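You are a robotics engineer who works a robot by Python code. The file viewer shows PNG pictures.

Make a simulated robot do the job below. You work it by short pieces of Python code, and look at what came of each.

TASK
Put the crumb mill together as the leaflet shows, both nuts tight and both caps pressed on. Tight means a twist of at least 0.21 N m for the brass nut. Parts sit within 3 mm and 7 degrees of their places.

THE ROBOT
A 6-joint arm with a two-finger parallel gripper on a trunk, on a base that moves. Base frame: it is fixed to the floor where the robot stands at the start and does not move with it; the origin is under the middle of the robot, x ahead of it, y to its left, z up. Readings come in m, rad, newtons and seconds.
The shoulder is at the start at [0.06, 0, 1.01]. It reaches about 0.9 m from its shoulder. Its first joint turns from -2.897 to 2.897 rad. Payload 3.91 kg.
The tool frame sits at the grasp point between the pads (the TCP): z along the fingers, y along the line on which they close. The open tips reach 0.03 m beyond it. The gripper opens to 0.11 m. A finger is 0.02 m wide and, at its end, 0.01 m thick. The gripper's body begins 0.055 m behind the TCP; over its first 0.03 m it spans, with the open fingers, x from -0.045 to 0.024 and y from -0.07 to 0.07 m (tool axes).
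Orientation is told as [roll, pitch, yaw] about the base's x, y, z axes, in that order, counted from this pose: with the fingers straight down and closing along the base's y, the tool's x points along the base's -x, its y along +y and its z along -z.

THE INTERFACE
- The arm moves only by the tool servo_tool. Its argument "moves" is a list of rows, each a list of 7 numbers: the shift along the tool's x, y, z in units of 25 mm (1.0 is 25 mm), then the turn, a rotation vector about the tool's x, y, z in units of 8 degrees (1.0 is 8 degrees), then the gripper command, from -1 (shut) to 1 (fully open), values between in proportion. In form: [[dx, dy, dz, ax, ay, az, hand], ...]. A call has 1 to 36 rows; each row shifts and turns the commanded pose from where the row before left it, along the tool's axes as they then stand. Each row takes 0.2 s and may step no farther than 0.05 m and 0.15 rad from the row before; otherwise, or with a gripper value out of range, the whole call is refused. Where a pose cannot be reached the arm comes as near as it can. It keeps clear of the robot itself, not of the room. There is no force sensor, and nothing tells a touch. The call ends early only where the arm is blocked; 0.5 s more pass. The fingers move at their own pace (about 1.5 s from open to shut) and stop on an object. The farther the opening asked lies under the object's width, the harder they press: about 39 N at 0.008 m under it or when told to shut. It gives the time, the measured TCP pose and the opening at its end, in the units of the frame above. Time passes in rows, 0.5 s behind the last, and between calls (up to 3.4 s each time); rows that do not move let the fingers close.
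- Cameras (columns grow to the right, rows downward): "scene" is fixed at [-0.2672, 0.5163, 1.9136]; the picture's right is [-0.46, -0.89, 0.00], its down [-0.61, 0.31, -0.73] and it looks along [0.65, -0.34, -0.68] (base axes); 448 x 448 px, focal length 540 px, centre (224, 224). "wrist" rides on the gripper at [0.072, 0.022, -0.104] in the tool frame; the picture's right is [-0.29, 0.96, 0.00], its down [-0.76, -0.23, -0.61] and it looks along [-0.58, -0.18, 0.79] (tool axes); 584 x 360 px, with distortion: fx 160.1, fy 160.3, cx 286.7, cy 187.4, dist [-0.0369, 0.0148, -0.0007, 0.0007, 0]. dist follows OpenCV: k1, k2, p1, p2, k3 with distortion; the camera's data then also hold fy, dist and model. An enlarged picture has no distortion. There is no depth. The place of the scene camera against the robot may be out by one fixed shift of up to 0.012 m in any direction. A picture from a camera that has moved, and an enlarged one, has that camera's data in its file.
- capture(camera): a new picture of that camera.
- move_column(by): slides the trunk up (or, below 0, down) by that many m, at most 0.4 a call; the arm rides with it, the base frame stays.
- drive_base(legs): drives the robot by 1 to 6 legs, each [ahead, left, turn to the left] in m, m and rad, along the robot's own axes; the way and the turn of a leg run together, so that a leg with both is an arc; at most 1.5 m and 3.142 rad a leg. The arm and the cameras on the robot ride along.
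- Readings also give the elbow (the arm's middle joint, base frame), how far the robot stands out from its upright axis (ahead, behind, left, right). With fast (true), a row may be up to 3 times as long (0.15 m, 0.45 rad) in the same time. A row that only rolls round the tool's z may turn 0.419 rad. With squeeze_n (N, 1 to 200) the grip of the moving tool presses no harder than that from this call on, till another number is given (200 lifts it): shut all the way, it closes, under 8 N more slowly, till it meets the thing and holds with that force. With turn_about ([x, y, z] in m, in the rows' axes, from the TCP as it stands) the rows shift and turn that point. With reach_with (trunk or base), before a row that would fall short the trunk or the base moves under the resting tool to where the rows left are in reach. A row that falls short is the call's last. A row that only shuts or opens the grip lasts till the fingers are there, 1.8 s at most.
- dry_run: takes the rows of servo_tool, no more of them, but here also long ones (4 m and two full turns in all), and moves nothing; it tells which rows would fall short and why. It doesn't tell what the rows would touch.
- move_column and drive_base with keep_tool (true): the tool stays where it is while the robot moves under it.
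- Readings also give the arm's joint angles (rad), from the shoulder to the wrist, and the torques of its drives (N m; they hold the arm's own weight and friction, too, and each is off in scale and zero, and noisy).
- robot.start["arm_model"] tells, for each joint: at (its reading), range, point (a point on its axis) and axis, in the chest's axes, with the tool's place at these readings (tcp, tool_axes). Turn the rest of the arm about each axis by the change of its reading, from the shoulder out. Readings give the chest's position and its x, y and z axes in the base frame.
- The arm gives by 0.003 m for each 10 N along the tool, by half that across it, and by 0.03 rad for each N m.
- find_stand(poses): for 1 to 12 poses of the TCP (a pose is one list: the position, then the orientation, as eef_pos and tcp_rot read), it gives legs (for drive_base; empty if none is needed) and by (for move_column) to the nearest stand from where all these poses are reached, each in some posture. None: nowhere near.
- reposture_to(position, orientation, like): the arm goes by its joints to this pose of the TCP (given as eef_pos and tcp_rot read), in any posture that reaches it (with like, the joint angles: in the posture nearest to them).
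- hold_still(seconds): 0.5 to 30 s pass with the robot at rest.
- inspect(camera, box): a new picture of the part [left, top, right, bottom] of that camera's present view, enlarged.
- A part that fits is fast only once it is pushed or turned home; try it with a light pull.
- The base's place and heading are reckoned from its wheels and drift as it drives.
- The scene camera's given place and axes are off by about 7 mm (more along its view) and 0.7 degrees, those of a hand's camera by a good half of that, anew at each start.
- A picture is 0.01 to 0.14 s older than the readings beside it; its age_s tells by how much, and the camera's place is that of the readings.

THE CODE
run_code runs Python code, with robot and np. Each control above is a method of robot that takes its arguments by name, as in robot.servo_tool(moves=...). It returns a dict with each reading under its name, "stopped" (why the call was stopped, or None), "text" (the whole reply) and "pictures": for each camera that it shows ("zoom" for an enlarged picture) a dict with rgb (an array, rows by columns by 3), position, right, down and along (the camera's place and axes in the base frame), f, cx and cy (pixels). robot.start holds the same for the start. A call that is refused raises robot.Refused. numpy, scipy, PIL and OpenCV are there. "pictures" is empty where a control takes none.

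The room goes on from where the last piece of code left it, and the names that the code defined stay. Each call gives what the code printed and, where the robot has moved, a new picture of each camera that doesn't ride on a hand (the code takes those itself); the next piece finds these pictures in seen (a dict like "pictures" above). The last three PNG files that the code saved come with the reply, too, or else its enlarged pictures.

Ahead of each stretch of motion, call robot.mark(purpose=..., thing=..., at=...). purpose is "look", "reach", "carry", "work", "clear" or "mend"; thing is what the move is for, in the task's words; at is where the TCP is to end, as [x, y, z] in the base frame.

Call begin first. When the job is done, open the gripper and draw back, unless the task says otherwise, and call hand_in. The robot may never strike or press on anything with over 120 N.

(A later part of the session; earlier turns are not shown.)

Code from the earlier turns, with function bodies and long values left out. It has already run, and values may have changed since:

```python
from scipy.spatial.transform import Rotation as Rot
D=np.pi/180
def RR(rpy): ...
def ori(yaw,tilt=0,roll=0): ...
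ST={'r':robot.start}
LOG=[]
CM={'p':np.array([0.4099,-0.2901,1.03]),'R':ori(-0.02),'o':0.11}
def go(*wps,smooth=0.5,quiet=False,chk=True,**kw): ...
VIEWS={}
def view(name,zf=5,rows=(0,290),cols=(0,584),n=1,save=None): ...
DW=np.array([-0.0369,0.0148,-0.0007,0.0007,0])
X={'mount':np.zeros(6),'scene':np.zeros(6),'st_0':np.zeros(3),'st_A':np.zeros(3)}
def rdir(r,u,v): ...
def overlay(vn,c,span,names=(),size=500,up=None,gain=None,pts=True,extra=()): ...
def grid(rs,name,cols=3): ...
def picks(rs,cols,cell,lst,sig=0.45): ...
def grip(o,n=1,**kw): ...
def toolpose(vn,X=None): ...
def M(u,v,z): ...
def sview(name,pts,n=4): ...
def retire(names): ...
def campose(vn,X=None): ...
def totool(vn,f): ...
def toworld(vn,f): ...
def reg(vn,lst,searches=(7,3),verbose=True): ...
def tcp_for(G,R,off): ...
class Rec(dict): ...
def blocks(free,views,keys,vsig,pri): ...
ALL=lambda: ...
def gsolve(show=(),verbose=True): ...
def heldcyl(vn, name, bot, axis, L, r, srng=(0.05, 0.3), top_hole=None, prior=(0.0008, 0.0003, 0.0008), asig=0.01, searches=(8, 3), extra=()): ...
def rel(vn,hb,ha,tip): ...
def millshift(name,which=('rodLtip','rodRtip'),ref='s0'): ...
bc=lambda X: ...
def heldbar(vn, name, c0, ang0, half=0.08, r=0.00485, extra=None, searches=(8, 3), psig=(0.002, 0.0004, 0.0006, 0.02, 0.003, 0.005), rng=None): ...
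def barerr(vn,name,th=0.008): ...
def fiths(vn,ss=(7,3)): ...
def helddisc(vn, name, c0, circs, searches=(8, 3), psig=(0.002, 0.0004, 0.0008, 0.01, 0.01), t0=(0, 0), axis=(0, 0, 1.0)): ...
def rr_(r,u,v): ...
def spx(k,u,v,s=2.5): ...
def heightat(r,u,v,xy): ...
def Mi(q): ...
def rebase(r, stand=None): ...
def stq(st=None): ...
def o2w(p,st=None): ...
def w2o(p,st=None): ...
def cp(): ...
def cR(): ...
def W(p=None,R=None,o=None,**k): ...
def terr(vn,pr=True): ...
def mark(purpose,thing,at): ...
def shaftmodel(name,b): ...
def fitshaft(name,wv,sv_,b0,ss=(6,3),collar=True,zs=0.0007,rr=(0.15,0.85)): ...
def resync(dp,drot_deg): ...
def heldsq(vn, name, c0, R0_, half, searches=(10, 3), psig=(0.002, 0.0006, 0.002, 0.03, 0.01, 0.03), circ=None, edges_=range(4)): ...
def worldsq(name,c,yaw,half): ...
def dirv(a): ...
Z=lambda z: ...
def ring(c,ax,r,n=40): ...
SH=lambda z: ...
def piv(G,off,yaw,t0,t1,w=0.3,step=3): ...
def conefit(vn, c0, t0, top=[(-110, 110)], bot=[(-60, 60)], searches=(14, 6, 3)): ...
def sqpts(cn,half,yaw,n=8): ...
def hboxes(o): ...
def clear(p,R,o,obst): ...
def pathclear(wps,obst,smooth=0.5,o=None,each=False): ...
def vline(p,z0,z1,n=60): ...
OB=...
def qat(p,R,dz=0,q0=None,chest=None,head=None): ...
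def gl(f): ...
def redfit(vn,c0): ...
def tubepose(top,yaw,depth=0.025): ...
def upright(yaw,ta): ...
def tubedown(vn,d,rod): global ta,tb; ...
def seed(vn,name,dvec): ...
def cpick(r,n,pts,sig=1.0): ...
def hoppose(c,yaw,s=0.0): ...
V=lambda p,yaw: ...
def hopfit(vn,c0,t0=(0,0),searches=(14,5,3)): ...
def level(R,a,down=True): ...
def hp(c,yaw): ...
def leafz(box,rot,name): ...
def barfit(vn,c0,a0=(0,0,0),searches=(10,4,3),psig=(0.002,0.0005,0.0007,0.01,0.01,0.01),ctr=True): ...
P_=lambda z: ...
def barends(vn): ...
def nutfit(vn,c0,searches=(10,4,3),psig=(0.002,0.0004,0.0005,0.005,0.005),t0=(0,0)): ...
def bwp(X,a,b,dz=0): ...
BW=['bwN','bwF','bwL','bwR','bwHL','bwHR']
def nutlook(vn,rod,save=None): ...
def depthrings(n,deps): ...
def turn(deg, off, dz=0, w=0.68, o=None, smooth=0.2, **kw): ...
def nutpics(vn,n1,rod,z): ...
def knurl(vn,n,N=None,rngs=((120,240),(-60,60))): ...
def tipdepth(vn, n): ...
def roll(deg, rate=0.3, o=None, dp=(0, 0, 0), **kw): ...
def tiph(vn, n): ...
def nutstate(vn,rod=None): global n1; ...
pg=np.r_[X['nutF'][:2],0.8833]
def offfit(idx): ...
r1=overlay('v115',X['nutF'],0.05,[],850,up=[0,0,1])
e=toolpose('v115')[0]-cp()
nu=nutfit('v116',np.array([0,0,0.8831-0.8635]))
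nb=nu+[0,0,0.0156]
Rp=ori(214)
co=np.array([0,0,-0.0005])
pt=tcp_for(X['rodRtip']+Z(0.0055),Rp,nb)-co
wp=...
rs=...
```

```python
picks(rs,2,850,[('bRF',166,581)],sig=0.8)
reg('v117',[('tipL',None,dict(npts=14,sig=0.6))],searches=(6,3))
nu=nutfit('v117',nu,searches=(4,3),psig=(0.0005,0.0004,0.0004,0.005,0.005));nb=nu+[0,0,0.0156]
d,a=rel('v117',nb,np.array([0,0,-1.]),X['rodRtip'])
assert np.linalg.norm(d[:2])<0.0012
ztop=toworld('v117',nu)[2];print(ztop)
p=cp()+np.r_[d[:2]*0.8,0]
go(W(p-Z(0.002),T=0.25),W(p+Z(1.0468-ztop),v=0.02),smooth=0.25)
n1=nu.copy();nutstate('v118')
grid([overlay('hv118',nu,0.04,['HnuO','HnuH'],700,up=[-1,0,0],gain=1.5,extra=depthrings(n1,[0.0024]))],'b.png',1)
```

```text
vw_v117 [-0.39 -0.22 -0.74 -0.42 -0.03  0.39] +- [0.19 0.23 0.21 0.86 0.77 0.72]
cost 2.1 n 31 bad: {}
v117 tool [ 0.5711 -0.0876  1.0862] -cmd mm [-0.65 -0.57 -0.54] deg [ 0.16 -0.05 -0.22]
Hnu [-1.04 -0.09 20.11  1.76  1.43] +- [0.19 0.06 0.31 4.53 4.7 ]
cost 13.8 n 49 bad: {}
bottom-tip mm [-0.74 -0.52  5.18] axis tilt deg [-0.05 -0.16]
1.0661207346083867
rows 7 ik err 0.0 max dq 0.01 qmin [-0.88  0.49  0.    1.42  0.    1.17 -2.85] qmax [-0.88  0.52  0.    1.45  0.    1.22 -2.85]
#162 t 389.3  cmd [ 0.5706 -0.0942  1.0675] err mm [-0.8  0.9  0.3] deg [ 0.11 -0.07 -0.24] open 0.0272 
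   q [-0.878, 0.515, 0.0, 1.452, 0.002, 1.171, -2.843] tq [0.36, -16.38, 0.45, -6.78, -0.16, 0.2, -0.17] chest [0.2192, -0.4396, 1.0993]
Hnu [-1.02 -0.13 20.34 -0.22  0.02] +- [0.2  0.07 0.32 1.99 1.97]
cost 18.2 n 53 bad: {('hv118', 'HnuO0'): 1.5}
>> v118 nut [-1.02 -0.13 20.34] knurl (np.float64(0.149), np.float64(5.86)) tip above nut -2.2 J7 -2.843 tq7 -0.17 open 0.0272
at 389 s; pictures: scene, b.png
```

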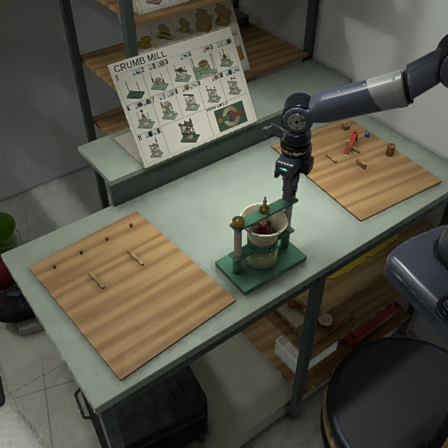

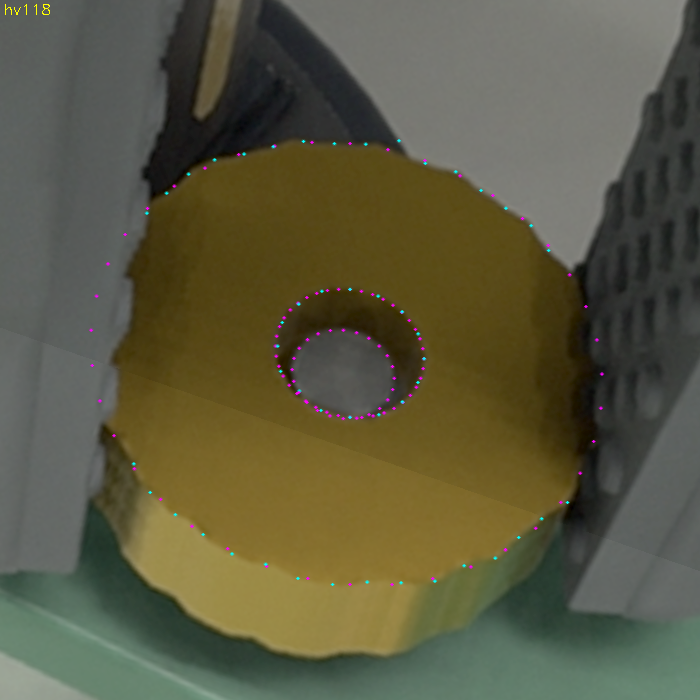

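```python
mark('work','brass nut',cp()-Z(0.005))
turn(330,np.array([-0.0009,0,0.02]),dz=-0.0024,w=0.73)
nutstate('v119')
grip(0.037)
view('v120',rows=(110,230),cols=(230,350));n1=nutfit('v120',n1+[0,0,-0.0005],searches=(10,4,3),psig=(0.002,0.002,0.0008,0.002,0.002));print(n1,tiph('v120',n1))
grid([overlay('hv120',nu,0.05,['HnuO','HnuH'],700,up=[-1,0,0],gain=1.5,extra=depthrings(n1,[0.0]))],'b.png',1)
```

```text
rows 42 ik err 0.0 max dq 0.14 qmin [-0.88  0.52  0.    1.45  0.    1.17 -2.77] qmax [-0.88  0.52  0.    1.46  0.    1.17  2.91]
#163 t 393.8  cmd [ 0.5692 -0.0953  1.0663] err mm [-0.2 -0.2  0.5] deg [-0.17  0.15 -0.15] open 0.0272 
   q [-0.878, 0.517, 0.0, 1.454, 0.0, 1.175, 0.037] tq [1.44, -13.38, 0.5, -7.52, -0.39, -0.64, -0.09] chest [0.2188, -0.4401, 1.0994]
#164 t 398.4  cmd [ 0.5703 -0.0939  1.0651] err mm [-0.3  0.1  1.2] deg [0.13 0.13 0.01] open 0.0272 
   q [-0.876, 0.518, 0.0, 1.45, 0.003, 1.171, 2.911] tq [1.37, -12.83, 0.49, -5.89, -0.34, -0.28, -0.03] chest [0.2187, -0.4399, 1.0994]
Hnu [-1.02 -0.15 20.26 -0.17 -0.19] +- [0.2  0.06 0.31 1.98 1.97]
cost 19.7 n 52 bad: {('hv119', 'HnuH0'): 1.6}
>> v119 nut [-1.02 -0.15 20.26] knurl (np.float64(0.145), np.float64(5.9)) tip above nut -1.2 J7 2.911 tq7 -0.03 open 0.0272
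#165 t 399.1  cmd [ 0.5703 -0.0939  1.0651] err mm [-0.1  0.5 -1.5] deg [-0.05  0.28 -0.27] open 0.0372 
   q [-0.876, 0.524, 0.0, 1.454, 0.005, 1.166, 2.913] tq [0.07, -16.84, 0.59, -6.63, -0.24, -0.05, -0.24] chest [0.2191, -0.4396, 1.0993]
Hnu [-1.58 -0.52 17.21 -0.11  0.12] +- [0.21 0.07 0.32 1.98 1.97]
cost 24.0 n 53 bad: {('hv120', 'HnuH0'): 1.7, 'p': 1.4}
[-0.0016 -0.0005  0.0172] -1.2
at 399 s; pictures: scene, b.png
```

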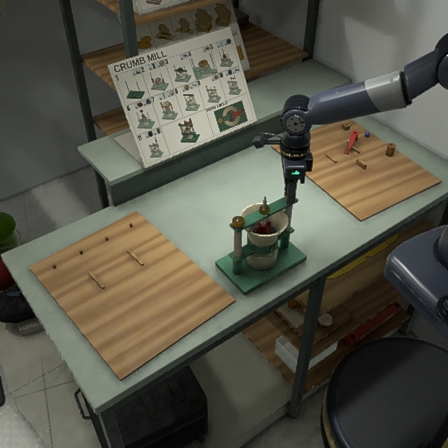

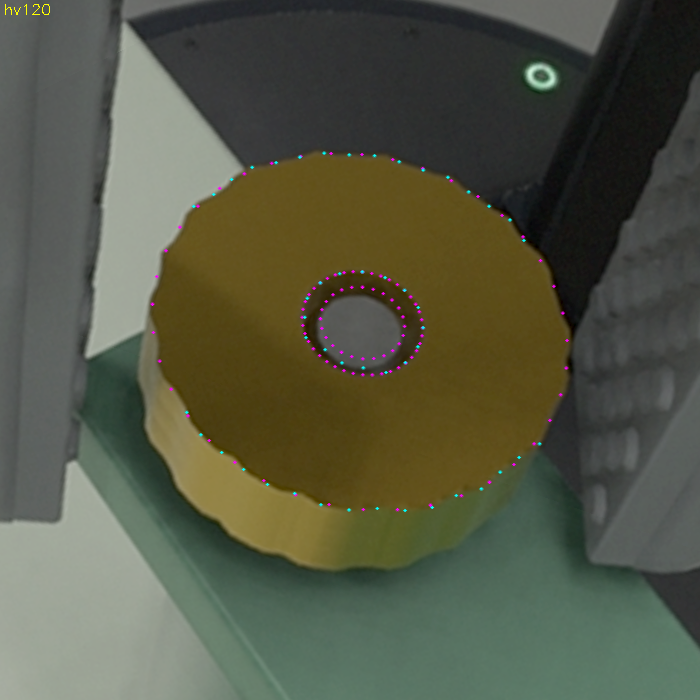

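```python
dp=cR()@np.r_[n1[:2],0]*0.85;dp[2]=0
for i in range(3):
    roll(-315,0.41,dp=dp+Z(-0.0003 if i else 0));dp=np.zeros(3)
    grip(0.021,squeeze_n=18)
    roll(315,0.33)
    n1=np.r_[0,0,0.018+0.0004*i];nutstate('v%d'%(121+i))
    if ST['r']['joint torques'][6]>0.05: break
    grip(0.037)
sview('s123',[X['rodRtip']-Z(0.01),X['rodLtip']-Z(0.01)]);vn='v%d'%(121+i)
grid([overlay('h'+vn,nu,0.05,['HnuO','HnuH'],600,up=[-1,0,0],gain=1.5,extra=depthrings(n1,[0.0])),overlay('s123',X['rodLtip']-Z(0.01),0.06,BW+['tipL'],600,up=[0,0,1],gain=1.3),overlay('s123',X['rodRtip']-Z(0.01),0.06,BW+['tipR'],600,up=[0,0,1],gain=1.3)],'b.png',3)
```

```text
#166 t 402.9  cmd [ 0.5693 -0.0948  1.0651] err mm [-0.8  0.7 -2.2] deg [ 0.11 -0.15  0.04] open 0.0372 
   q [-0.88, 0.518, 0.0, 1.461, -0.002, 1.159, -2.581] tq [0.45, -15.44, 0.59, -7.12, -0.28, 0.14, -0.16] chest [0.2191, -0.4397, 1.0993]
#167 t 403.9  cmd [ 0.5693 -0.0948  1.0651] err mm [-0.6  0.5 -1.7] deg [-0.22 -0.07  0.09] open 0.0273 
   q [-0.881, 0.52, 0.0, 1.457, -0.003, 1.164, -2.581] tq [-0.39, -14.7, 0.49, -6.76, -0.1, -0.04, -0.1] chest [0.2191, -0.4399, 1.0994]
#168 t 408.1  cmd [ 0.5693 -0.0948  1.0651] err mm [ 0.2  0.6 -2.3] deg [-0.05  0.28 -0.16] open 0.0273 
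   q [-0.878, 0.52, 0.0, 1.461, 0.003, 1.161, 2.915] tq [-0.2, -16.78, 0.46, -7.49, -0.05, -0.2, -0.16] chest [0.2192, -0.4398, 1.0993]
Hnu [ 0.01 -0.18 17.4   0.09 -0.28] +- [0.21 0.07 0.32 1.97 1.99]
cost 21.5 n 50 bad: {('hv121', 'HnuO1'): 1.4}
>> v121 nut [ 0.01 -0.18 17.4 ] knurl (np.float64(0.135), np.float64(2.63)) tip above nut -0.0 J7 2.915 tq7 -0.16 open 0.0273
#169 t 408.6  cmd [ 0.5693 -0.0948  1.0651] err mm [ 0.1  1.1 -1.8] deg [-0.05  0.28 -0.16] open 0.0374 
   q [-0.878, 0.522, 0.0, 1.459, 0.003, 1.162, 2.915] tq [0.91, -16.54, 0.27, -6.54, -0.23, 0.06, -0.19] chest [0.2191, -0.4396, 1.0994]
#170 t 412.4  cmd [ 0.5693 -0.0948  1.0648] err mm [ 0.3  0.  -2. ] deg [ 0.05  0.02 -0.08] open 0.0374 
   q [-0.878, 0.518, 0.0, 1.461, 0.0, 1.162, -2.585] tq [-0.06, -15.77, 0.28, -7.1, -0.28, 0.03, -0.19] chest [0.2191, -0.4397, 1.0993]
#171 t 413.5  cmd [ 0.5693 -0.0948  1.0648] err mm [ 0.1  0.1 -2.2] deg [-0.02 -0.13  0.04] open 0.0273 
   q [-0.88, 0.518, 0.0, 1.461, -0.002, 1.161, -2.583] tq [-0.36, -15.81, 0.37, -7.67, -0.01, -0.19, -0.16] chest [0.2192, -0.4398, 1.0993]
#172 t 417.7  cmd [ 0.5693 -0.0948  1.0648] err mm [-0.1 -0.2 -3. ] deg [ 0.16  0.18 -0.27] open 0.0273 
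   q [-0.878, 0.52, 0.0, 1.463, 0.003, 1.157, 2.916] tq [-0.14, -16.46, 0.19, -7.55, 0.03, -0.16, -0.09] chest [0.2192, -0.4398, 1.0993]
Hnu [ 0.02 -0.19 18.25 -0.22  0.09] +- [0.2  0.07 0.31 1.99 1.96]
cost 23.5 n 48 bad: {('hv122', 'HnuH0'): 2.0}
>> v122 nut [ 0.02 -0.19 18.25] knurl (np.float64(0.153), np.float64(-3.16)) tip above nut 1.1 J7 2.916 tq7 -0.09 open 0.0273
#173 t 418.3  cmd [ 0.5693 -0.0948  1.0648] err mm [ 0.9  0.8 -1.7] deg [ 0.03  0.18 -0.27] open 0.0374 
   q [-0.878, 0.52, 0.0, 1.459, 0.003, 1.161, 2.918] tq [-0.14, -15.93, 0.4, -7.41, -0.25, 0.12, -0.16] chest [0.2191, -0.4396, 1.0994]
#174 t 422.0  cmd [ 0.5693 -0.0948  1.0645] err mm [ 0.8  0.3 -1.9] deg [-0.07  0.22 -0.19] open 0.0374 
   q [-0.878, 0.522, 0.0, 1.459, 0.003, 1.162, -2.581] tq [0.13, -15.37, 0.77, -6.96, -0.28, 0.09, -0.07] chest [0.2191, -0.4396, 1.0993]
#175 t 423.1  cmd [ 0.5693 -0.0948  1.0645] err mm [ 0.1  0.1 -1.3] deg [ 0.15  0.11 -0.31] open 0.0277 
   q [-0.878, 0.52, 0.0, 1.461, 0.002, 1.161, -2.58] tq [-0.59, -14.91, 0.77, -6.51, 0.03, -0.02, -0.15] chest [0.2191, -0.4399, 1.0994]
#176 t 427.3  cmd [ 0.5693 -0.0948  1.0645] err mm [-0.3 -0.5 -2.2] deg [ 0.13  0.13 -0.33] open 0.0277 
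   q [-0.878, 0.52, 0.0, 1.463, 0.003, 1.159, 2.92] tq [-0.1, -17.63, 0.29, -8.73, -0.02, -0.17, -0.15] chest [0.2193, -0.4397, 1.0993]
Hnu [-0.13 -0.12 19.26  0.07  0.08] +- [0.2  0.07 0.32 1.97 1.97]
cost 24.8 n 53 bad: {('hv123', 'HnuH0'): 1.6}
>> v123 nut [-0.13 -0.12 19.26] knurl (np.float64(0.164), np.float64(-8.32)) tip above nut 2.1 J7 2.92 tq7 -0.15 open 0.0277
#177 t 427.8  cmd [ 0.5693 -0.0948  1.0645] err mm [-0.6  0.5 -0.8] deg [ 0.08  0.02 -0.33] open 0.0371 
   q [-0.878, 0.518, 0.0, 1.457, 0.003, 1.164, 2.92] tq [0.46, -15.79, 0.5, -6.33, -0.21, 0.11, -0.17] chest [0.2191, -0.4396, 1.0994]
at 428 s; pictures: scene, b.png
```

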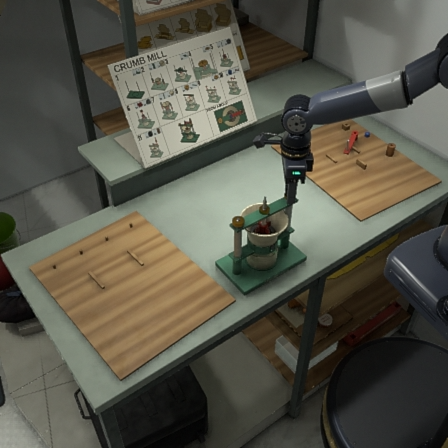

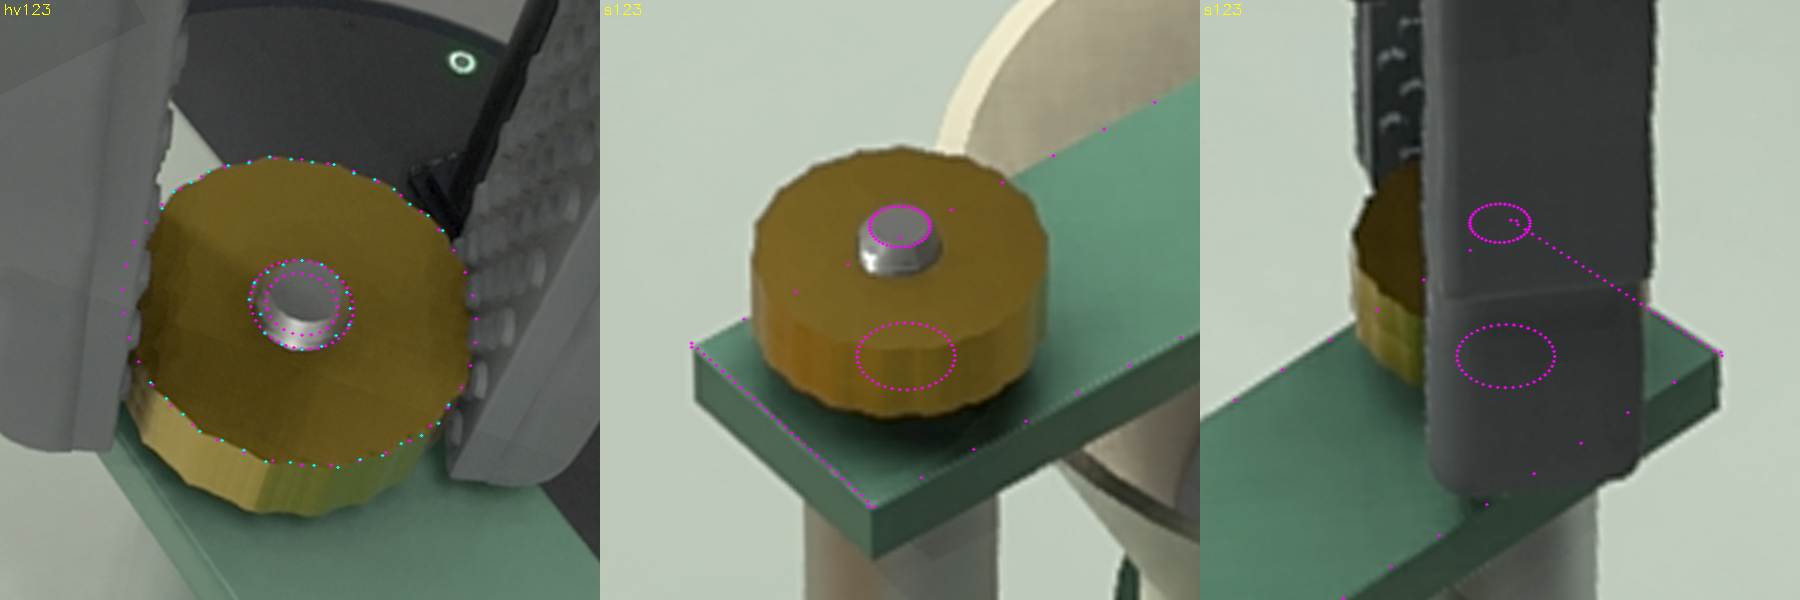

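```python
roll(-315,0.41,dp=Z(-0.0005));grip(0.021,squeeze_n=24)
roll(205,0.25);nutstate('v124')
if ST['r']['joint torques'][6]<0.2:
    roll(50,0.15,squeeze_n=26);nutstate('v125')
sview('s125',[X['rodRtip']-Z(0.01),X['rodLtip']-Z(0.01)])
grid([overlay('s125',X['rodLtip']-Z(0.01),0.06,BW+['tipL'],600,up=[0,0,1],gain=1.3),overlay('s125',X['rodRtip']-Z(0.01),0.06,BW+['tipR'],600,up=[0,0,1],gain=1.3)],'b.png',2)
```

```text
#178 t 431.7  cmd [ 0.5693 -0.0948  1.064 ] err mm [ 0.2  1.6 -2.5] deg [ 0.04  0.07 -0.14] open 0.0371 
   q [-0.88, 0.522, 0.0, 1.461, 0.002, 1.157, -2.581] tq [0.03, -15.87, 0.4, -7.19, -0.34, 0.04, -0.09] chest [0.2191, -0.4397, 1.0993]
#179 t 432.6  cmd [ 0.5693 -0.0948  1.064 ] err mm [-0.5  0.4 -1.6] deg [-0.09  0.09 -0.14] open 0.0275 
   q [-0.878, 0.52, 0.0, 1.461, 0.002, 1.162, -2.581] tq [-0.37, -17.06, 0.27, -7.32, -0.26, -0.08, -0.1] chest [0.219, -0.4396, 1.0993]
#180 t 436.2  cmd [ 0.5693 -0.0948  1.064 ] err mm [ 1.4 -0.4 -1.7] deg [ 0.17 -0.02 -0.21] open 0.0275 
   q [-0.878, 0.52, 0.0, 1.463, 0.002, 1.155, 0.997] tq [-0.31, -15.83, 0.53, -7.14, 0.43, 0.24, 0.05] chest [0.2194, -0.4398, 1.0993]
Hnu [ 0.32 -0.25 19.86  0.36 -0.26] +- [0.19 0.07 0.31 2.02 1.99]
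cost 24.1 n 51 bad: {('hv124', 'HnuO1'): 1.6}
>> v124 nut [ 0.32 -0.25 19.86] knurl (np.float64(0.167), np.float64(6.95)) tip above nut 2.5 J7 0.997 tq7 0.05 open 0.0275
#181 t 437.9  cmd [ 0.5693 -0.0948  1.064 ] err mm [ 1.  -0.7 -1.8] deg [-0.3  -0.06  0.  ] open 0.0274 
   q [-0.88, 0.522, 0.0, 1.461, -0.003, 1.161, 1.869] tq [-1.0, -16.23, 0.6, -7.5, 0.62, 0.0, 0.12] chest [0.2194, -0.4399, 1.0993]
Hnu [ 0.26 -0.2  19.95  0.13 -0.2 ] +- [0.18 0.06 0.29 1.97 1.97]
cost 15.5 n 51 bad: {}
>> v125 nut [ 0.26 -0.2  19.95] knurl (np.float64(0.156), np.float64(6.22)) tip above nut 2.6 J7 1.869 tq7 0.12 open 0.0274
at 438 s; pictures: scene, b.png
```

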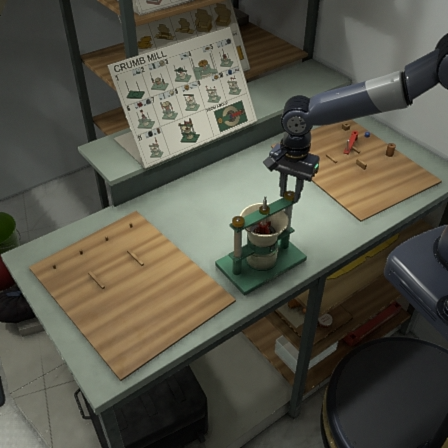

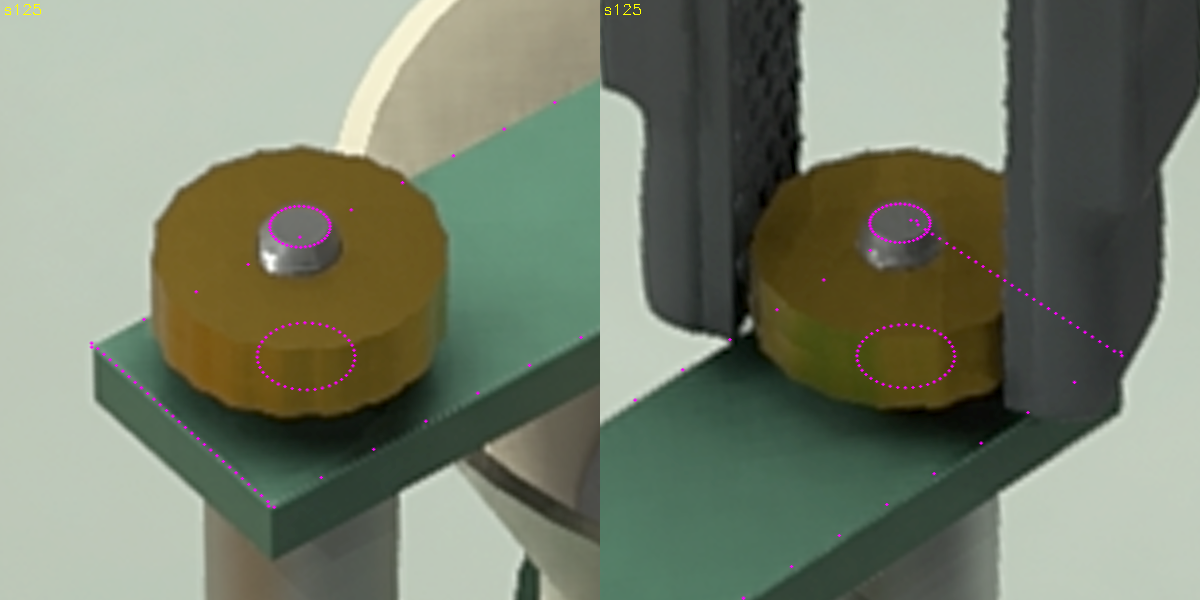

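```python
roll(59,0.15,squeeze_n=28);nutstate('v126')
sview('s126',[X['rodRtip']-Z(0.01),X['rodLtip']-Z(0.01)])
grid([overlay('s126',X['rodLtip']-Z(0.01),0.06,BW+['tipL'],600,up=[0,0,1],gain=1.3),overlay('s126',X['rodRtip']-Z(0.01),0.06,BW+['tipR'],600,up=[0,0,1],gain=1.3)],'b.png',2)
```

```text
#182 t 439.7  cmd [ 0.5693 -0.0948  1.064 ] err mm [ 0.   0.8 -2. ] deg [-0.08 -0.03  0.45] open 0.027 
   q [-0.88, 0.52, 0.0, 1.464, -0.002, 1.155, 2.89] tq [0.47, -16.34, 0.35, -7.43, 0.25, -0.13, 0.25] chest [0.2192, -0.4397, 1.0993]
Hnu [ 0.02 -0.22 19.82  0.07 -0.38] +- [0.18 0.07 0.3  1.97 2.01]
cost 38.2 n 52 bad: {('hv126', 'HnuH0'): 2.7}
>> v126 nut [ 0.02 -0.22 19.82] knurl (np.float64(0.156), np.float64(4.72)) tip above nut -2.5 J7 2.89 tq7 0.25 open 0.027
at 440 s; pictures: scene, b.png
```

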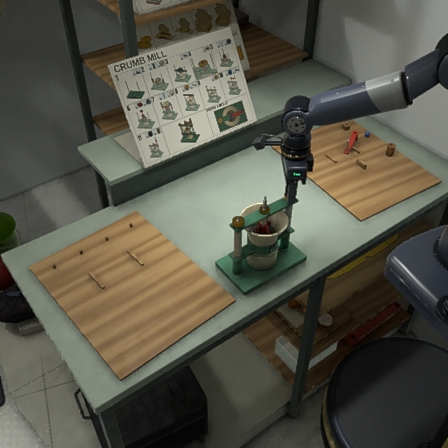

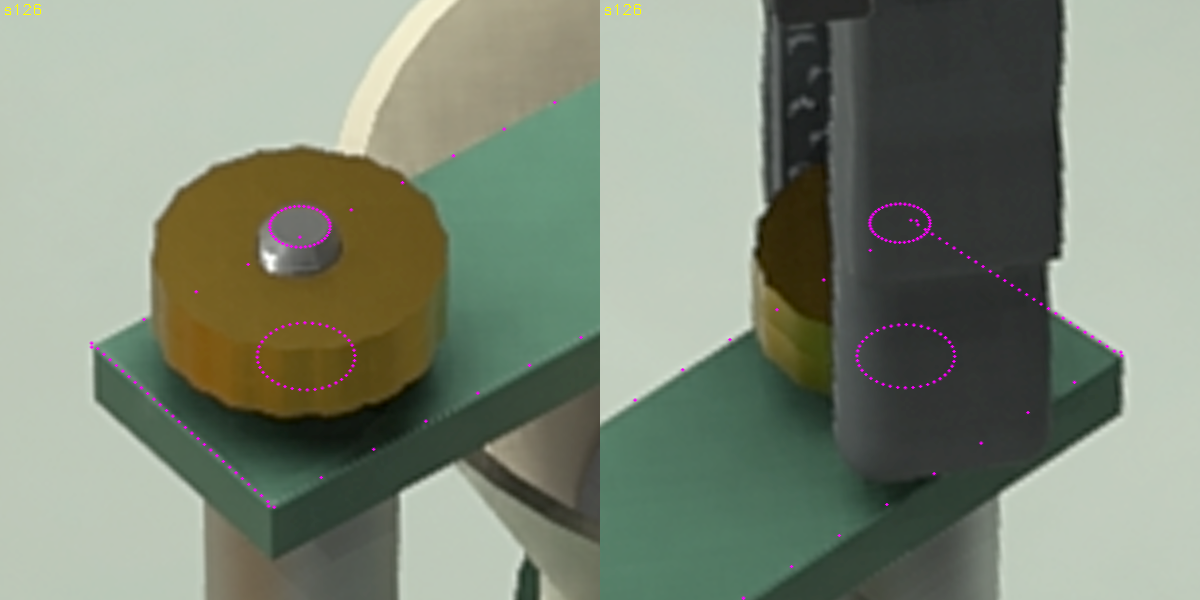

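```python
grid([overlay('h'+v,nu,0.03,[],600,up=[-1,0,0],gain=1.8,extra=depthrings(np.array([0.0001,-0.0002,0.0198]),[-0.0028])) for v in ('v114','v125','v126')],'b.png',3)
print([(i,LOG[i]['r']['joint angles'][6]) for i in range(146,157)])
```

```text
[(146, 2.735), (147, -2.768), (148, -2.766), (149, -1.372), (150, 0.023), (151, 0.929), (152, 1.836), (153, 2.255), (154, 2.885), (155, 2.889), (156, 2.89)]
at 440 s; pictures: b.png
```

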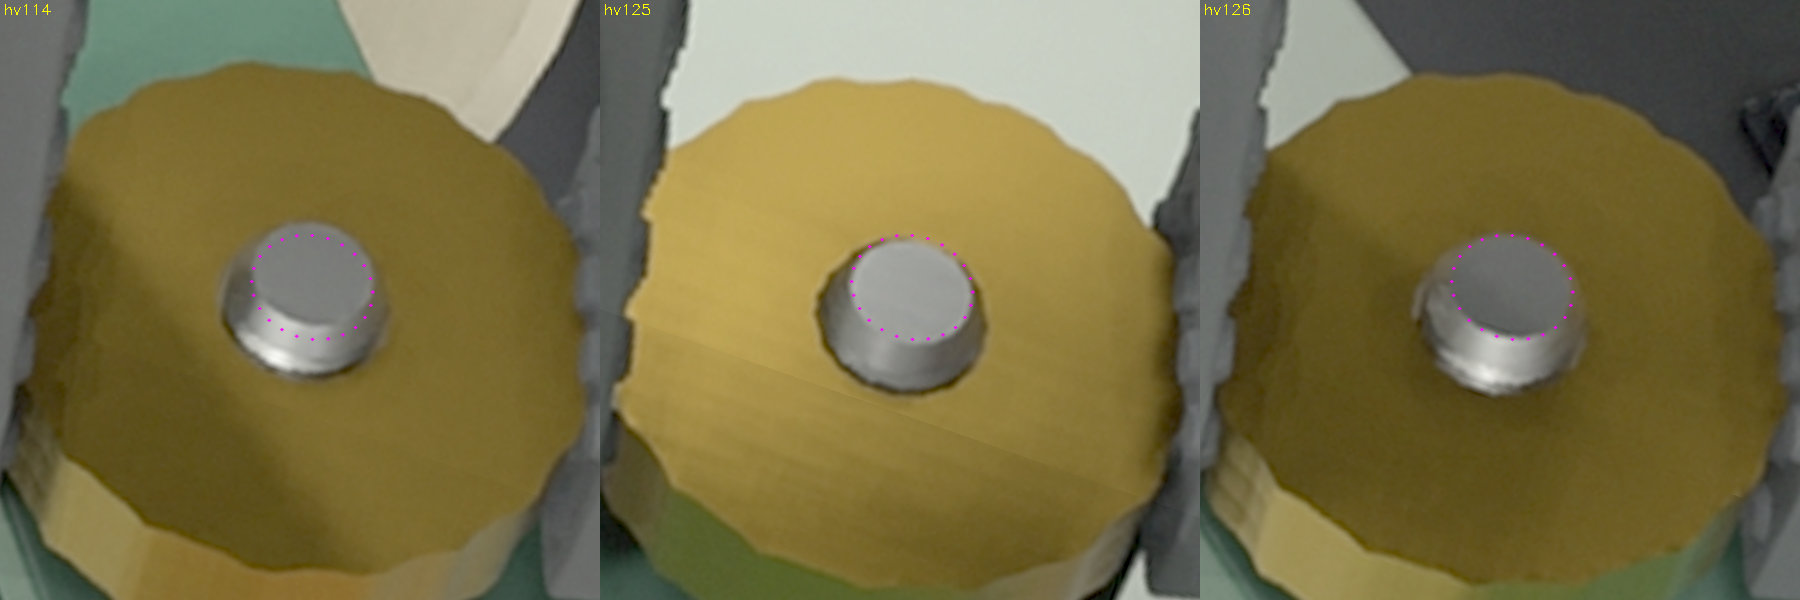

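```python
print(cp(), np.round(cR(),3))
print({k:(v if k not in('pictures','text') else '') for k,v in ST['r'].items()})
```

```text
[ 0.571  -0.0874  1.064 ] [[ 0.423  0.906  0.   ]
 [ 0.906 -0.423  0.   ]
 [ 0.     0.    -1.   ]]
{'stopped': None, 'text': '', 'time': 439.7, 'eef_pos': [0.5693, -0.094, 1.062], 'tcp_rot': [0.001, -0.001, -2.018], 'opening': 0.027, 'joint angles': [-0.88, 0.52, 0.0, 1.464, -0.002, 1.155, 2.89], 'joint torques': [0.47, -16.34, 0.35, -7.43, 0.25, -0.13, 0.25], 'elbow': [0.3756, -0.3215, 1.4293], "joints allow a turn about the tool's z of": [0.0, -5.76], 'trunk travel left (down, up)': [-0.539, 0.051], 'robot x, y, heading': [0.221, -0.4413, -0.008], 'stands out': [0.423, 0.296, 0.429, 0.296], 'chest position': [0.2192, -0.4397, 1.0993], 'chest axes': [[1.0, -0.0078, -0.0004], [0.0078, 1.0, -0.0012], [0.0005, 0.0012, 1.0]], 'pictures': ''}
at 440 s; pictures: none, as the robot has not moved
```

```python
for i in range(128,len(LOG)):
    l=LOG[i]; r=l['r']
    print(i, r['time'], np.round(l['p'],4).tolist(), 'yaw %.1f'%np.degrees(r['tcp_rot'][2]), 'o',l['o'], r['opening'], 'J7 %.3f'%r['joint angles'][6], 'T7',r['joint torques'][6], 'T2',r['joint torques'][1])
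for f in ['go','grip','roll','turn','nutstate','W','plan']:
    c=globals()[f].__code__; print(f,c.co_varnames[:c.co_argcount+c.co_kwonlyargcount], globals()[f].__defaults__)
```

```text
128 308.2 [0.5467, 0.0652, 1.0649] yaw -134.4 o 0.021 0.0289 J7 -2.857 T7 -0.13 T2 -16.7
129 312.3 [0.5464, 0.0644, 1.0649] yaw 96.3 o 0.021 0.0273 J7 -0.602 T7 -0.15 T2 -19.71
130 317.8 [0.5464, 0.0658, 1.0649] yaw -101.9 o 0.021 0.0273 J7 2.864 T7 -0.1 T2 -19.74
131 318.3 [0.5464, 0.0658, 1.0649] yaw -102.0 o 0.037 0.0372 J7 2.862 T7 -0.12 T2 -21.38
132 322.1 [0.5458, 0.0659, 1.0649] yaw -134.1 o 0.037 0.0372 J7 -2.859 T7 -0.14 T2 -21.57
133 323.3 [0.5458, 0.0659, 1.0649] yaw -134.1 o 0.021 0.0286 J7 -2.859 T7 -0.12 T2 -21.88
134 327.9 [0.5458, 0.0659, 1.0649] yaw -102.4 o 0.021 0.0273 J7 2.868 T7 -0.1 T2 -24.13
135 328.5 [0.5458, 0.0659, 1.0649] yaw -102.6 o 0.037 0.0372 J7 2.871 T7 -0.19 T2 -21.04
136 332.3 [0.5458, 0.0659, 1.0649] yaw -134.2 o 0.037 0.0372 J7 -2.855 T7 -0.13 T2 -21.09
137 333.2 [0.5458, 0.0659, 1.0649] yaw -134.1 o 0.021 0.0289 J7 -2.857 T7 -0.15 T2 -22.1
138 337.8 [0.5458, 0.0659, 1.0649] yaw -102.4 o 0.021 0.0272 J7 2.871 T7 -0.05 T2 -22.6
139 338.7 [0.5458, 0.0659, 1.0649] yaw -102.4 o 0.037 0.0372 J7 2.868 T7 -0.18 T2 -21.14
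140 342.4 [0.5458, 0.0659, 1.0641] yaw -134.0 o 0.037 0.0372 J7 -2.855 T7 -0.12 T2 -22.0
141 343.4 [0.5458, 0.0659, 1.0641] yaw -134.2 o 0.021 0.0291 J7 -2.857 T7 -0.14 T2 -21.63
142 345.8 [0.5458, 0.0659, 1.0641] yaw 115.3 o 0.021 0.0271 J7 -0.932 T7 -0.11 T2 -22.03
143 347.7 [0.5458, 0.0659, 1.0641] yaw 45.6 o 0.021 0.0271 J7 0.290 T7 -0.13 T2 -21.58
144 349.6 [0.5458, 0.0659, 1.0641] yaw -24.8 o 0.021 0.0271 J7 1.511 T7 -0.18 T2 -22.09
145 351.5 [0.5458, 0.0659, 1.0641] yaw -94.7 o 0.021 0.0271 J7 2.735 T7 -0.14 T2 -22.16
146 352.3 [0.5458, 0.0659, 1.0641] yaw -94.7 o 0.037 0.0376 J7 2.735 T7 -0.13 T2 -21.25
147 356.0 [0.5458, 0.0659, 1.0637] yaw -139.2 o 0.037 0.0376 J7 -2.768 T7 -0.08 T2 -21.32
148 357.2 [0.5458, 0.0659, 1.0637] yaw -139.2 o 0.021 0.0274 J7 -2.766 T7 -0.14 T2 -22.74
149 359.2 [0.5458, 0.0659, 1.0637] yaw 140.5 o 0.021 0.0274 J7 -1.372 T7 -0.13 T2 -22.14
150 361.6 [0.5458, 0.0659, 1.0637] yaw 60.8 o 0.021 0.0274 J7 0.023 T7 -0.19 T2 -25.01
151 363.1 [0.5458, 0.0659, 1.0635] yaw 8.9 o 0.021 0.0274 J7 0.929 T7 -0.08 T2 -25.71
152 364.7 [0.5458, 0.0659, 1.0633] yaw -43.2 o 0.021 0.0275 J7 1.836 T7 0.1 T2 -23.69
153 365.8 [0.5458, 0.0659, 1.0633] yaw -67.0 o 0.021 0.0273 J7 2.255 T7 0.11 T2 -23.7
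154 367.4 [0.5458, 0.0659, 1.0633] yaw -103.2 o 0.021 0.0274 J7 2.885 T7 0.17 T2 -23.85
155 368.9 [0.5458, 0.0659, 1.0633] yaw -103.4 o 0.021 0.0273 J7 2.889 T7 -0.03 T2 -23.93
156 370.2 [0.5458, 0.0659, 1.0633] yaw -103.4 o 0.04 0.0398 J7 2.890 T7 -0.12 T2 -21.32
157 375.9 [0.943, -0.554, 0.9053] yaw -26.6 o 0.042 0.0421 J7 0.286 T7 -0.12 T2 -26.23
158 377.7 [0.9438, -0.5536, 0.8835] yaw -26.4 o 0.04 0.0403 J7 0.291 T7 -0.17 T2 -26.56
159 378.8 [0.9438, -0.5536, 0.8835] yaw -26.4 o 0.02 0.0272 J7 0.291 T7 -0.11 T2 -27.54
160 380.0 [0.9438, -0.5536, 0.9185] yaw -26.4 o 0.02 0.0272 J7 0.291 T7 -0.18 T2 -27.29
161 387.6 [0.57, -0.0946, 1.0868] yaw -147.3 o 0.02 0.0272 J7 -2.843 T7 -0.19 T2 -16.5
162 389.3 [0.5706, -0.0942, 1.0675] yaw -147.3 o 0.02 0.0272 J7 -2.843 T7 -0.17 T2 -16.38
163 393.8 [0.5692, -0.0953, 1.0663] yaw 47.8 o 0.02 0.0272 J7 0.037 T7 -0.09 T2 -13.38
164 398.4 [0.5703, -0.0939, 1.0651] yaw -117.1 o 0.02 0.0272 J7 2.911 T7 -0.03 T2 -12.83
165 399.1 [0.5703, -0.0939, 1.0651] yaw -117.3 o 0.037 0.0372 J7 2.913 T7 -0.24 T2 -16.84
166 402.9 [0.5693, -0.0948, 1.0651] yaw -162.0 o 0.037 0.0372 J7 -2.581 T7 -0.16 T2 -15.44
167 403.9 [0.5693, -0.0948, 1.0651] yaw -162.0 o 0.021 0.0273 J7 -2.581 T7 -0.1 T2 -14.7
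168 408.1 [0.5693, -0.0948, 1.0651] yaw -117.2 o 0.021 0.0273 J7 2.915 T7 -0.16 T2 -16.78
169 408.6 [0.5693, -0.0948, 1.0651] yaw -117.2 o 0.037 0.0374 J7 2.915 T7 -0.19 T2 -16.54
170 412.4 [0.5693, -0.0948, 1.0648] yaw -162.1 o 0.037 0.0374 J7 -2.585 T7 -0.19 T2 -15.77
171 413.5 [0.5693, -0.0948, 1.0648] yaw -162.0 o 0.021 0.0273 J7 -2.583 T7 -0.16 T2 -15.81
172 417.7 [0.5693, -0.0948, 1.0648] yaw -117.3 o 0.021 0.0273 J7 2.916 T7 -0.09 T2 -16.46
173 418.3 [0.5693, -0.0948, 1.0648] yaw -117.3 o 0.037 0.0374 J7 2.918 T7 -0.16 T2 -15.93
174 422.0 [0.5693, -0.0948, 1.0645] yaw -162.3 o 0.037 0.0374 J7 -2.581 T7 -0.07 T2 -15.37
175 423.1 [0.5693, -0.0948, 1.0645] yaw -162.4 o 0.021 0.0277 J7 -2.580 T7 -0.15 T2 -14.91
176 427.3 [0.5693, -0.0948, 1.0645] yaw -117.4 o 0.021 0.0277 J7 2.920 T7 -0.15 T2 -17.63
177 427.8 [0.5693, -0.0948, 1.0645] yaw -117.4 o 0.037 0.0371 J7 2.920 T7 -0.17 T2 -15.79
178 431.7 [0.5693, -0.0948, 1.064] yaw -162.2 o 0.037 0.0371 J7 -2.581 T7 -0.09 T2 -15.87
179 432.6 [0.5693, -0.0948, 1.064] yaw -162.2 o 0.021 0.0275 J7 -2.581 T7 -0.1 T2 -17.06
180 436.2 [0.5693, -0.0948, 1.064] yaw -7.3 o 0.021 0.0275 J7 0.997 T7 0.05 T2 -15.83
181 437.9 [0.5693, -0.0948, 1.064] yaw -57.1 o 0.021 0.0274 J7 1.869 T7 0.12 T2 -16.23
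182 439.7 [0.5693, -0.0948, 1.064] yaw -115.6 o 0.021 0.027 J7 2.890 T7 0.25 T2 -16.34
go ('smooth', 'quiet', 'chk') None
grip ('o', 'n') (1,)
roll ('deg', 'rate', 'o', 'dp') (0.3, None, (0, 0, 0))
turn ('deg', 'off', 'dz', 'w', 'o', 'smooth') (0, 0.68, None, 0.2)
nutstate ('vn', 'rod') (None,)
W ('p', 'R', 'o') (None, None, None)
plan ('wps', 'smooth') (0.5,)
at 440 s; pictures: none, as the robot has not moved
```

```python
print([LOG[i]['r']['eef_pos'] for i in (148,150,153,154,156)],[LOG[i]['r']['eef_pos'] for i in (178,179,180,181,182)])
pL=np.array([0.5450,0.0703,1.0635]); pR=cp().copy()
print(DW if not callable(DW) else 'DW fn', D)
yw0=np.degrees(np.arctan2(-cR()[1,0],-cR()[0,0])); print(yw0)
wps=[W(pR+Z(0.035),ori(yw0+8),0.042,v=0.12),W(pR*0.75+pL*0.25+Z(0.066),ori(yw0+35),0.042,v=0.16),W(pR*0.2+pL*0.8+Z(0.066),ori(-35),0.042,v=0.16),W(pL+Z(0.040),ori(-16),0.042,v=0.12),W(pL+Z(0.022),ori(-13.3),0.042,v=0.08)]
print(pathclear(wps,OB,0.5,o=0.042))
print(OB.keys() if isinstance(OB,dict) else OB)
```

```text
[[0.546, 0.064, 1.0612], [0.5468, 0.065, 1.0608], [0.5467, 0.0647, 1.0611], [0.5466, 0.0647, 1.061], [0.5462, 0.0647, 1.0608]] [[0.5695, -0.0932, 1.0615], [0.5688, -0.0944, 1.0624], [0.5707, -0.0952, 1.0623], [0.5703, -0.0955, 1.0622], [0.5693, -0.094, 1.062]]
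[-0.0369  0.0148 -0.0007  0.0007  0.    ] 0.017453292519943295
-115.0
{'rodL': (np.float64(20.7), 'fL', 18), 'rodR': (np.float64(17.0), 'fL', 0), 'shaft': (np.float64(33.2), 'fR', 11), 'pin': (np.float64(26.6), 'fR', 11), 'tR': (np.float64(23.8), 'fL', 0), 'tL': (np.float64(38.3), 'fL', 18), 'hop': (np.float64(36.1), 'fR', 0), 'bar': (np.float64(10.6), 'fR', 0), 'crank': (np.float64(565.9), 'fL', 0), 'cpin': (np.float64(476.3), 'fL', 0), 'blk': (np.float64(616.8), 'fL', 0)}
None
dict_keys(['rodL', 'rodR', 'shaft', 'pin', 'tR', 'tL', 'hop', 'bar', 'crank', 'cpin', 'blk'])
at 440 s; pictures: none, as the robot has not moved
```

```python
pL=np.array([0.5448,0.0710,1.0635])
mark('clear','brass nut',pR+Z(0.035))
grip(0.042)
mark('reach','brass nut',pL)
go(W(pR+Z(0.035),ori(yw0+8),0.042,v=0.12),W(pR*0.75+pL*0.25+Z(0.066),ori(yw0+35),0.042,v=0.16),W(pR*0.2+pL*0.8+Z(0.066),ori(-35),0.042,v=0.16),W(pL+Z(0.040),ori(-15),0.042,v=0.12),W(pL+Z(0.022),ori(-12.3),0.042,v=0.08))
view('v127',save='a.png')
print(terr() if terr.__code__.co_argcount==0 else '')
```

```text
#183 t 440.5  cmd [ 0.5693 -0.0948  1.064 ] err mm [ 0.1 -0.7 -0.8] deg [ 0.13 -0.13 -0.36] open 0.0422 
   q [-0.881, 0.52, 0.0, 1.463, -0.002, 1.157, 2.904] tq [0.31, -15.66, 0.34, -6.87, -0.24, 0.08, -0.09] chest [0.2191, -0.4396, 1.0993]
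rows 19 ik err 0.0 max dq 0.1 qmin [-1.09  0.49  0.    0.9   0.    1.17  1.32] qmax [-0.88  0.81  0.    1.45  0.    1.47  2.88]
#184 t 444.8  cmd [0.546  0.064  1.0855] err mm [ 1.4  1.  -0.7] deg [ 0.2  -0.16 -0.04] open 0.0422 
   q [-1.091, 0.808, 0.0, 0.916, -0.002, 1.41, 1.319] tq [0.21, -22.09, 0.74, -7.74, -0.22, -0.06, -0.13] chest [0.2191, -0.4392, 1.0993]
at 445 s; pictures: scene, a.png
```

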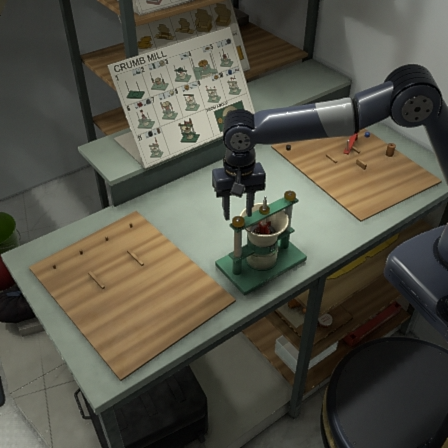

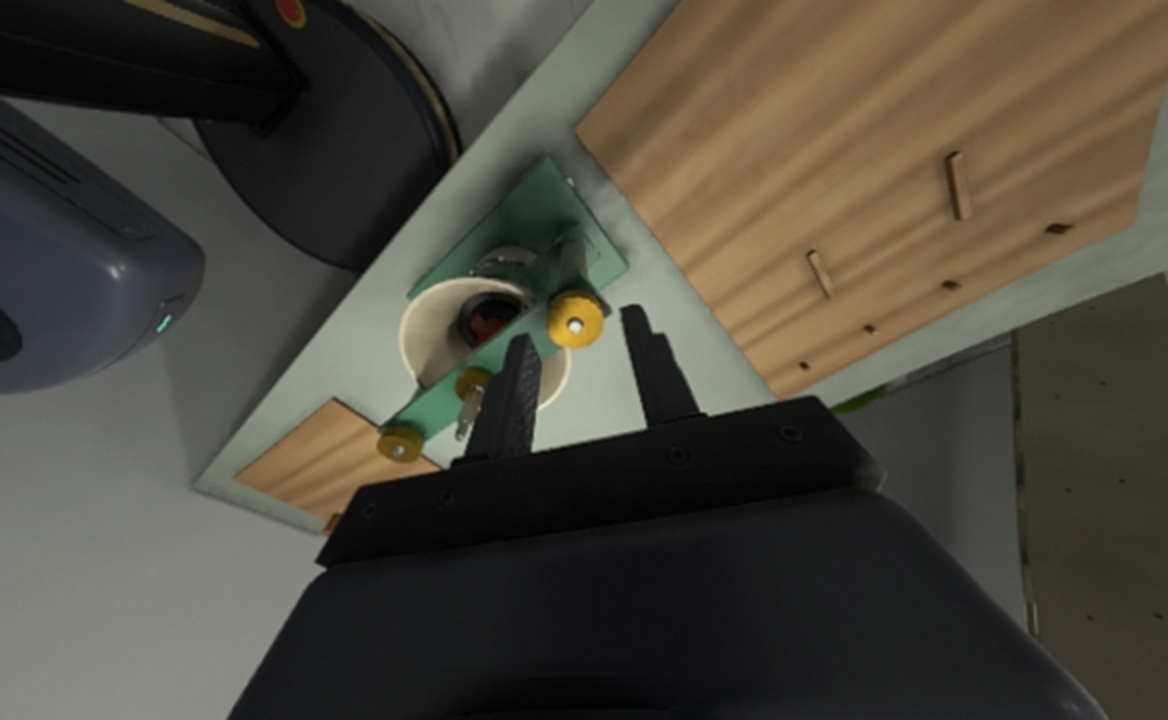

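```python
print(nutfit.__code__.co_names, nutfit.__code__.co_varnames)
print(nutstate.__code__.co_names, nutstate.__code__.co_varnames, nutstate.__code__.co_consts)
print(n1)
print([k for k in VIEWS.keys()][-12:])
```

```text
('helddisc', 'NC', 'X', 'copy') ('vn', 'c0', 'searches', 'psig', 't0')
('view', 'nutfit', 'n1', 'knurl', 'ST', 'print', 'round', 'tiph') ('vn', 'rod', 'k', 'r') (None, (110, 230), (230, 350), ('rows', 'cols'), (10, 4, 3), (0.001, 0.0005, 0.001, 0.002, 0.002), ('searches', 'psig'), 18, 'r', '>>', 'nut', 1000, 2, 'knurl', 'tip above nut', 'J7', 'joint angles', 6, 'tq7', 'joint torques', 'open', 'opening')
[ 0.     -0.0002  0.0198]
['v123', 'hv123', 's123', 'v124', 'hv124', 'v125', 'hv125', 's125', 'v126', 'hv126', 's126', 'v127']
at 445 s; pictures: none, as the robot has not moved
```

```python
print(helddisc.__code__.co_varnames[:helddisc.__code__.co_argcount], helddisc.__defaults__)
res=nutfit('v127',np.array([0,0,0.0422]),searches=(14,6,3),psig=(0.003,0.003,0.002,0.005,0.005))
print(res)
def hov(vn,c,span,extra,size=500,gain=None):
    return overlay('h'+vn,np.array(c),span,size=size,extra=extra,gain=gain,pts=False)
c=res if isinstance(res,np.ndarray) else res[0]
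grid([hov('v127',c[:3],0.06,[ring(c[:3],np.array([0,0,1.]),0.015)]), overlay('v127',SH(1.055),0.06,size=500,pts=False,gain=1.5,extra=[sqpts(SH(1.063),0.0035,9)])],'b.png',2)
```

```text
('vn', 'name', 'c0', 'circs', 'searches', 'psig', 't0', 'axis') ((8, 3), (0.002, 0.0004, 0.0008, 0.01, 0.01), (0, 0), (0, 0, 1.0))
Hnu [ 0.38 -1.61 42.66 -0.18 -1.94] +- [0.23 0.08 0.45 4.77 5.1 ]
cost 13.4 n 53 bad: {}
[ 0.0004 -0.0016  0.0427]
at 445 s; pictures: b.png
```

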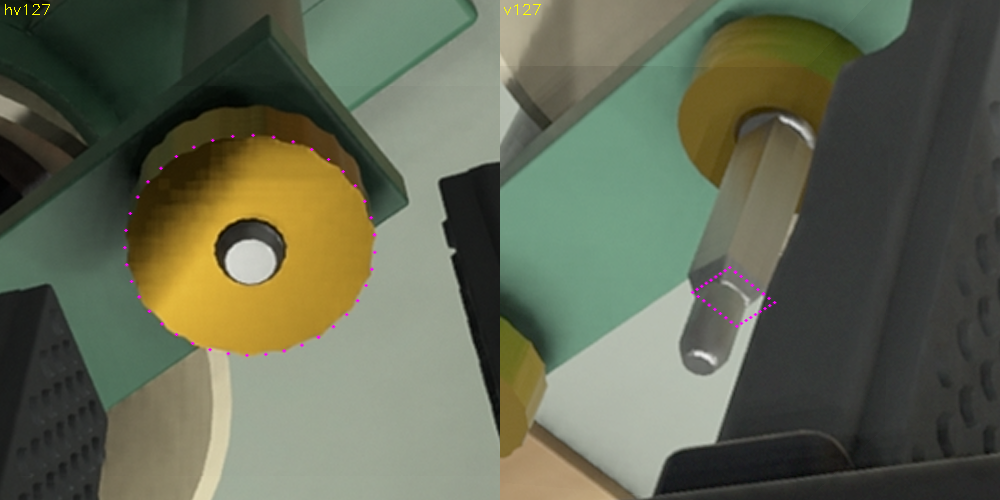

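```python
p=cp()+cR()@np.array([0.0002,-0.0011,0.022])
mark('reach','brass nut',p)
go(W(p,cR(),0.036,v=0.05))
mark('work','brass nut',p)
grip(0.021,squeeze_n=28)
view('v128',rows=(110,230),cols=(230,350)); a=nutfit('v128',np.array([0,0,0.020])); print(a)
roll(45,rate=0.14)
view('v129',rows=(110,230),cols=(230,350))
grid([hov('v128',a,0.05,[]),hov('v129',a,0.05,[])],'b.png',2)
```

```text
rows 5 ik err 0.0 max dq 0.02 qmin [-1.09  0.81  0.    0.92  0.    1.36  1.32] qmax [-1.09  0.82  0.    0.96  0.    1.41  1.32]
#185 t 446.2  cmd [0.5456 0.063  1.0635] err mm [ 0.   1.4 -1.6] deg [ 0.08 -0.14 -0.04] open 0.0362 
   q [-1.089, 0.824, 0.0, 0.96, -0.002, 1.354, 1.319] tq [0.56, -21.48, 0.75, -7.87, -0.23, -0.01, -0.08] chest [0.2191, -0.4392, 1.0993]
#186 t 447.0  cmd [0.5456 0.063  1.0635] err mm [ 0.   1.8 -1.3] deg [ 0.06 -0.25 -0.1 ] open 0.0274 
   q [-1.091, 0.826, 0.0, 0.956, -0.003, 1.358, 1.318] tq [0.12, -21.85, 0.48, -8.29, -0.14, -0.08, -0.05] chest [0.2191, -0.4392, 1.0993]
Hnu [ 0.03 -0.15 20.18  2.48 -0.4 ] +- [0.2  0.07 0.33 5.   4.53]
cost 22.7 n 52 bad: {('hv128', 'HnuH0'): 1.6}
[ 0.     -0.0002  0.0202]
#187 t 448.8  cmd [0.5456 0.063  1.0635] err mm [ 0.   1.4 -1.1] deg [ 0.21 -0.01 -0.42] open 0.0288 
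   q [-1.089, 0.822, 0.0, 0.962, 0.003, 1.354, 2.107] tq [0.32, -21.78, 0.13, -6.7, -0.06, 0.51, -0.07] chest [0.219, -0.4376, 1.0994]
Traceback (most recent call last):
  File "code201", line 9, in <module>
    grid([hov('v128',a,0.05,[]),hov('v129',a,0.05,[])],'b.png',2)
                                ~~~^^^^^^^^^^^^^^^^^^
  File "code200", line 5, in hov
    return overlay('h'+vn,np.array(c),span,size=size,extra=extra,gain=gain,pts=False)
  File "code17", line 68, in overlay
    r=render(vn,c,span,size,up,gain);im=np.ascontiguousarray(r['rgb']);t,R=campose(vn)
  File "code17", line 12, in render
    V=VIEWS[vn];t,R=campose(vn);d=R.T@(np.array(c[:3])-t);rng=np.linalg.norm(d);d/=rng
      ~~~~~^^^^
KeyError: 'hv129'
at 449 s; pictures: scene, 4354_zoom.png, 4355_zoom.png, 4356_zoom.png
```

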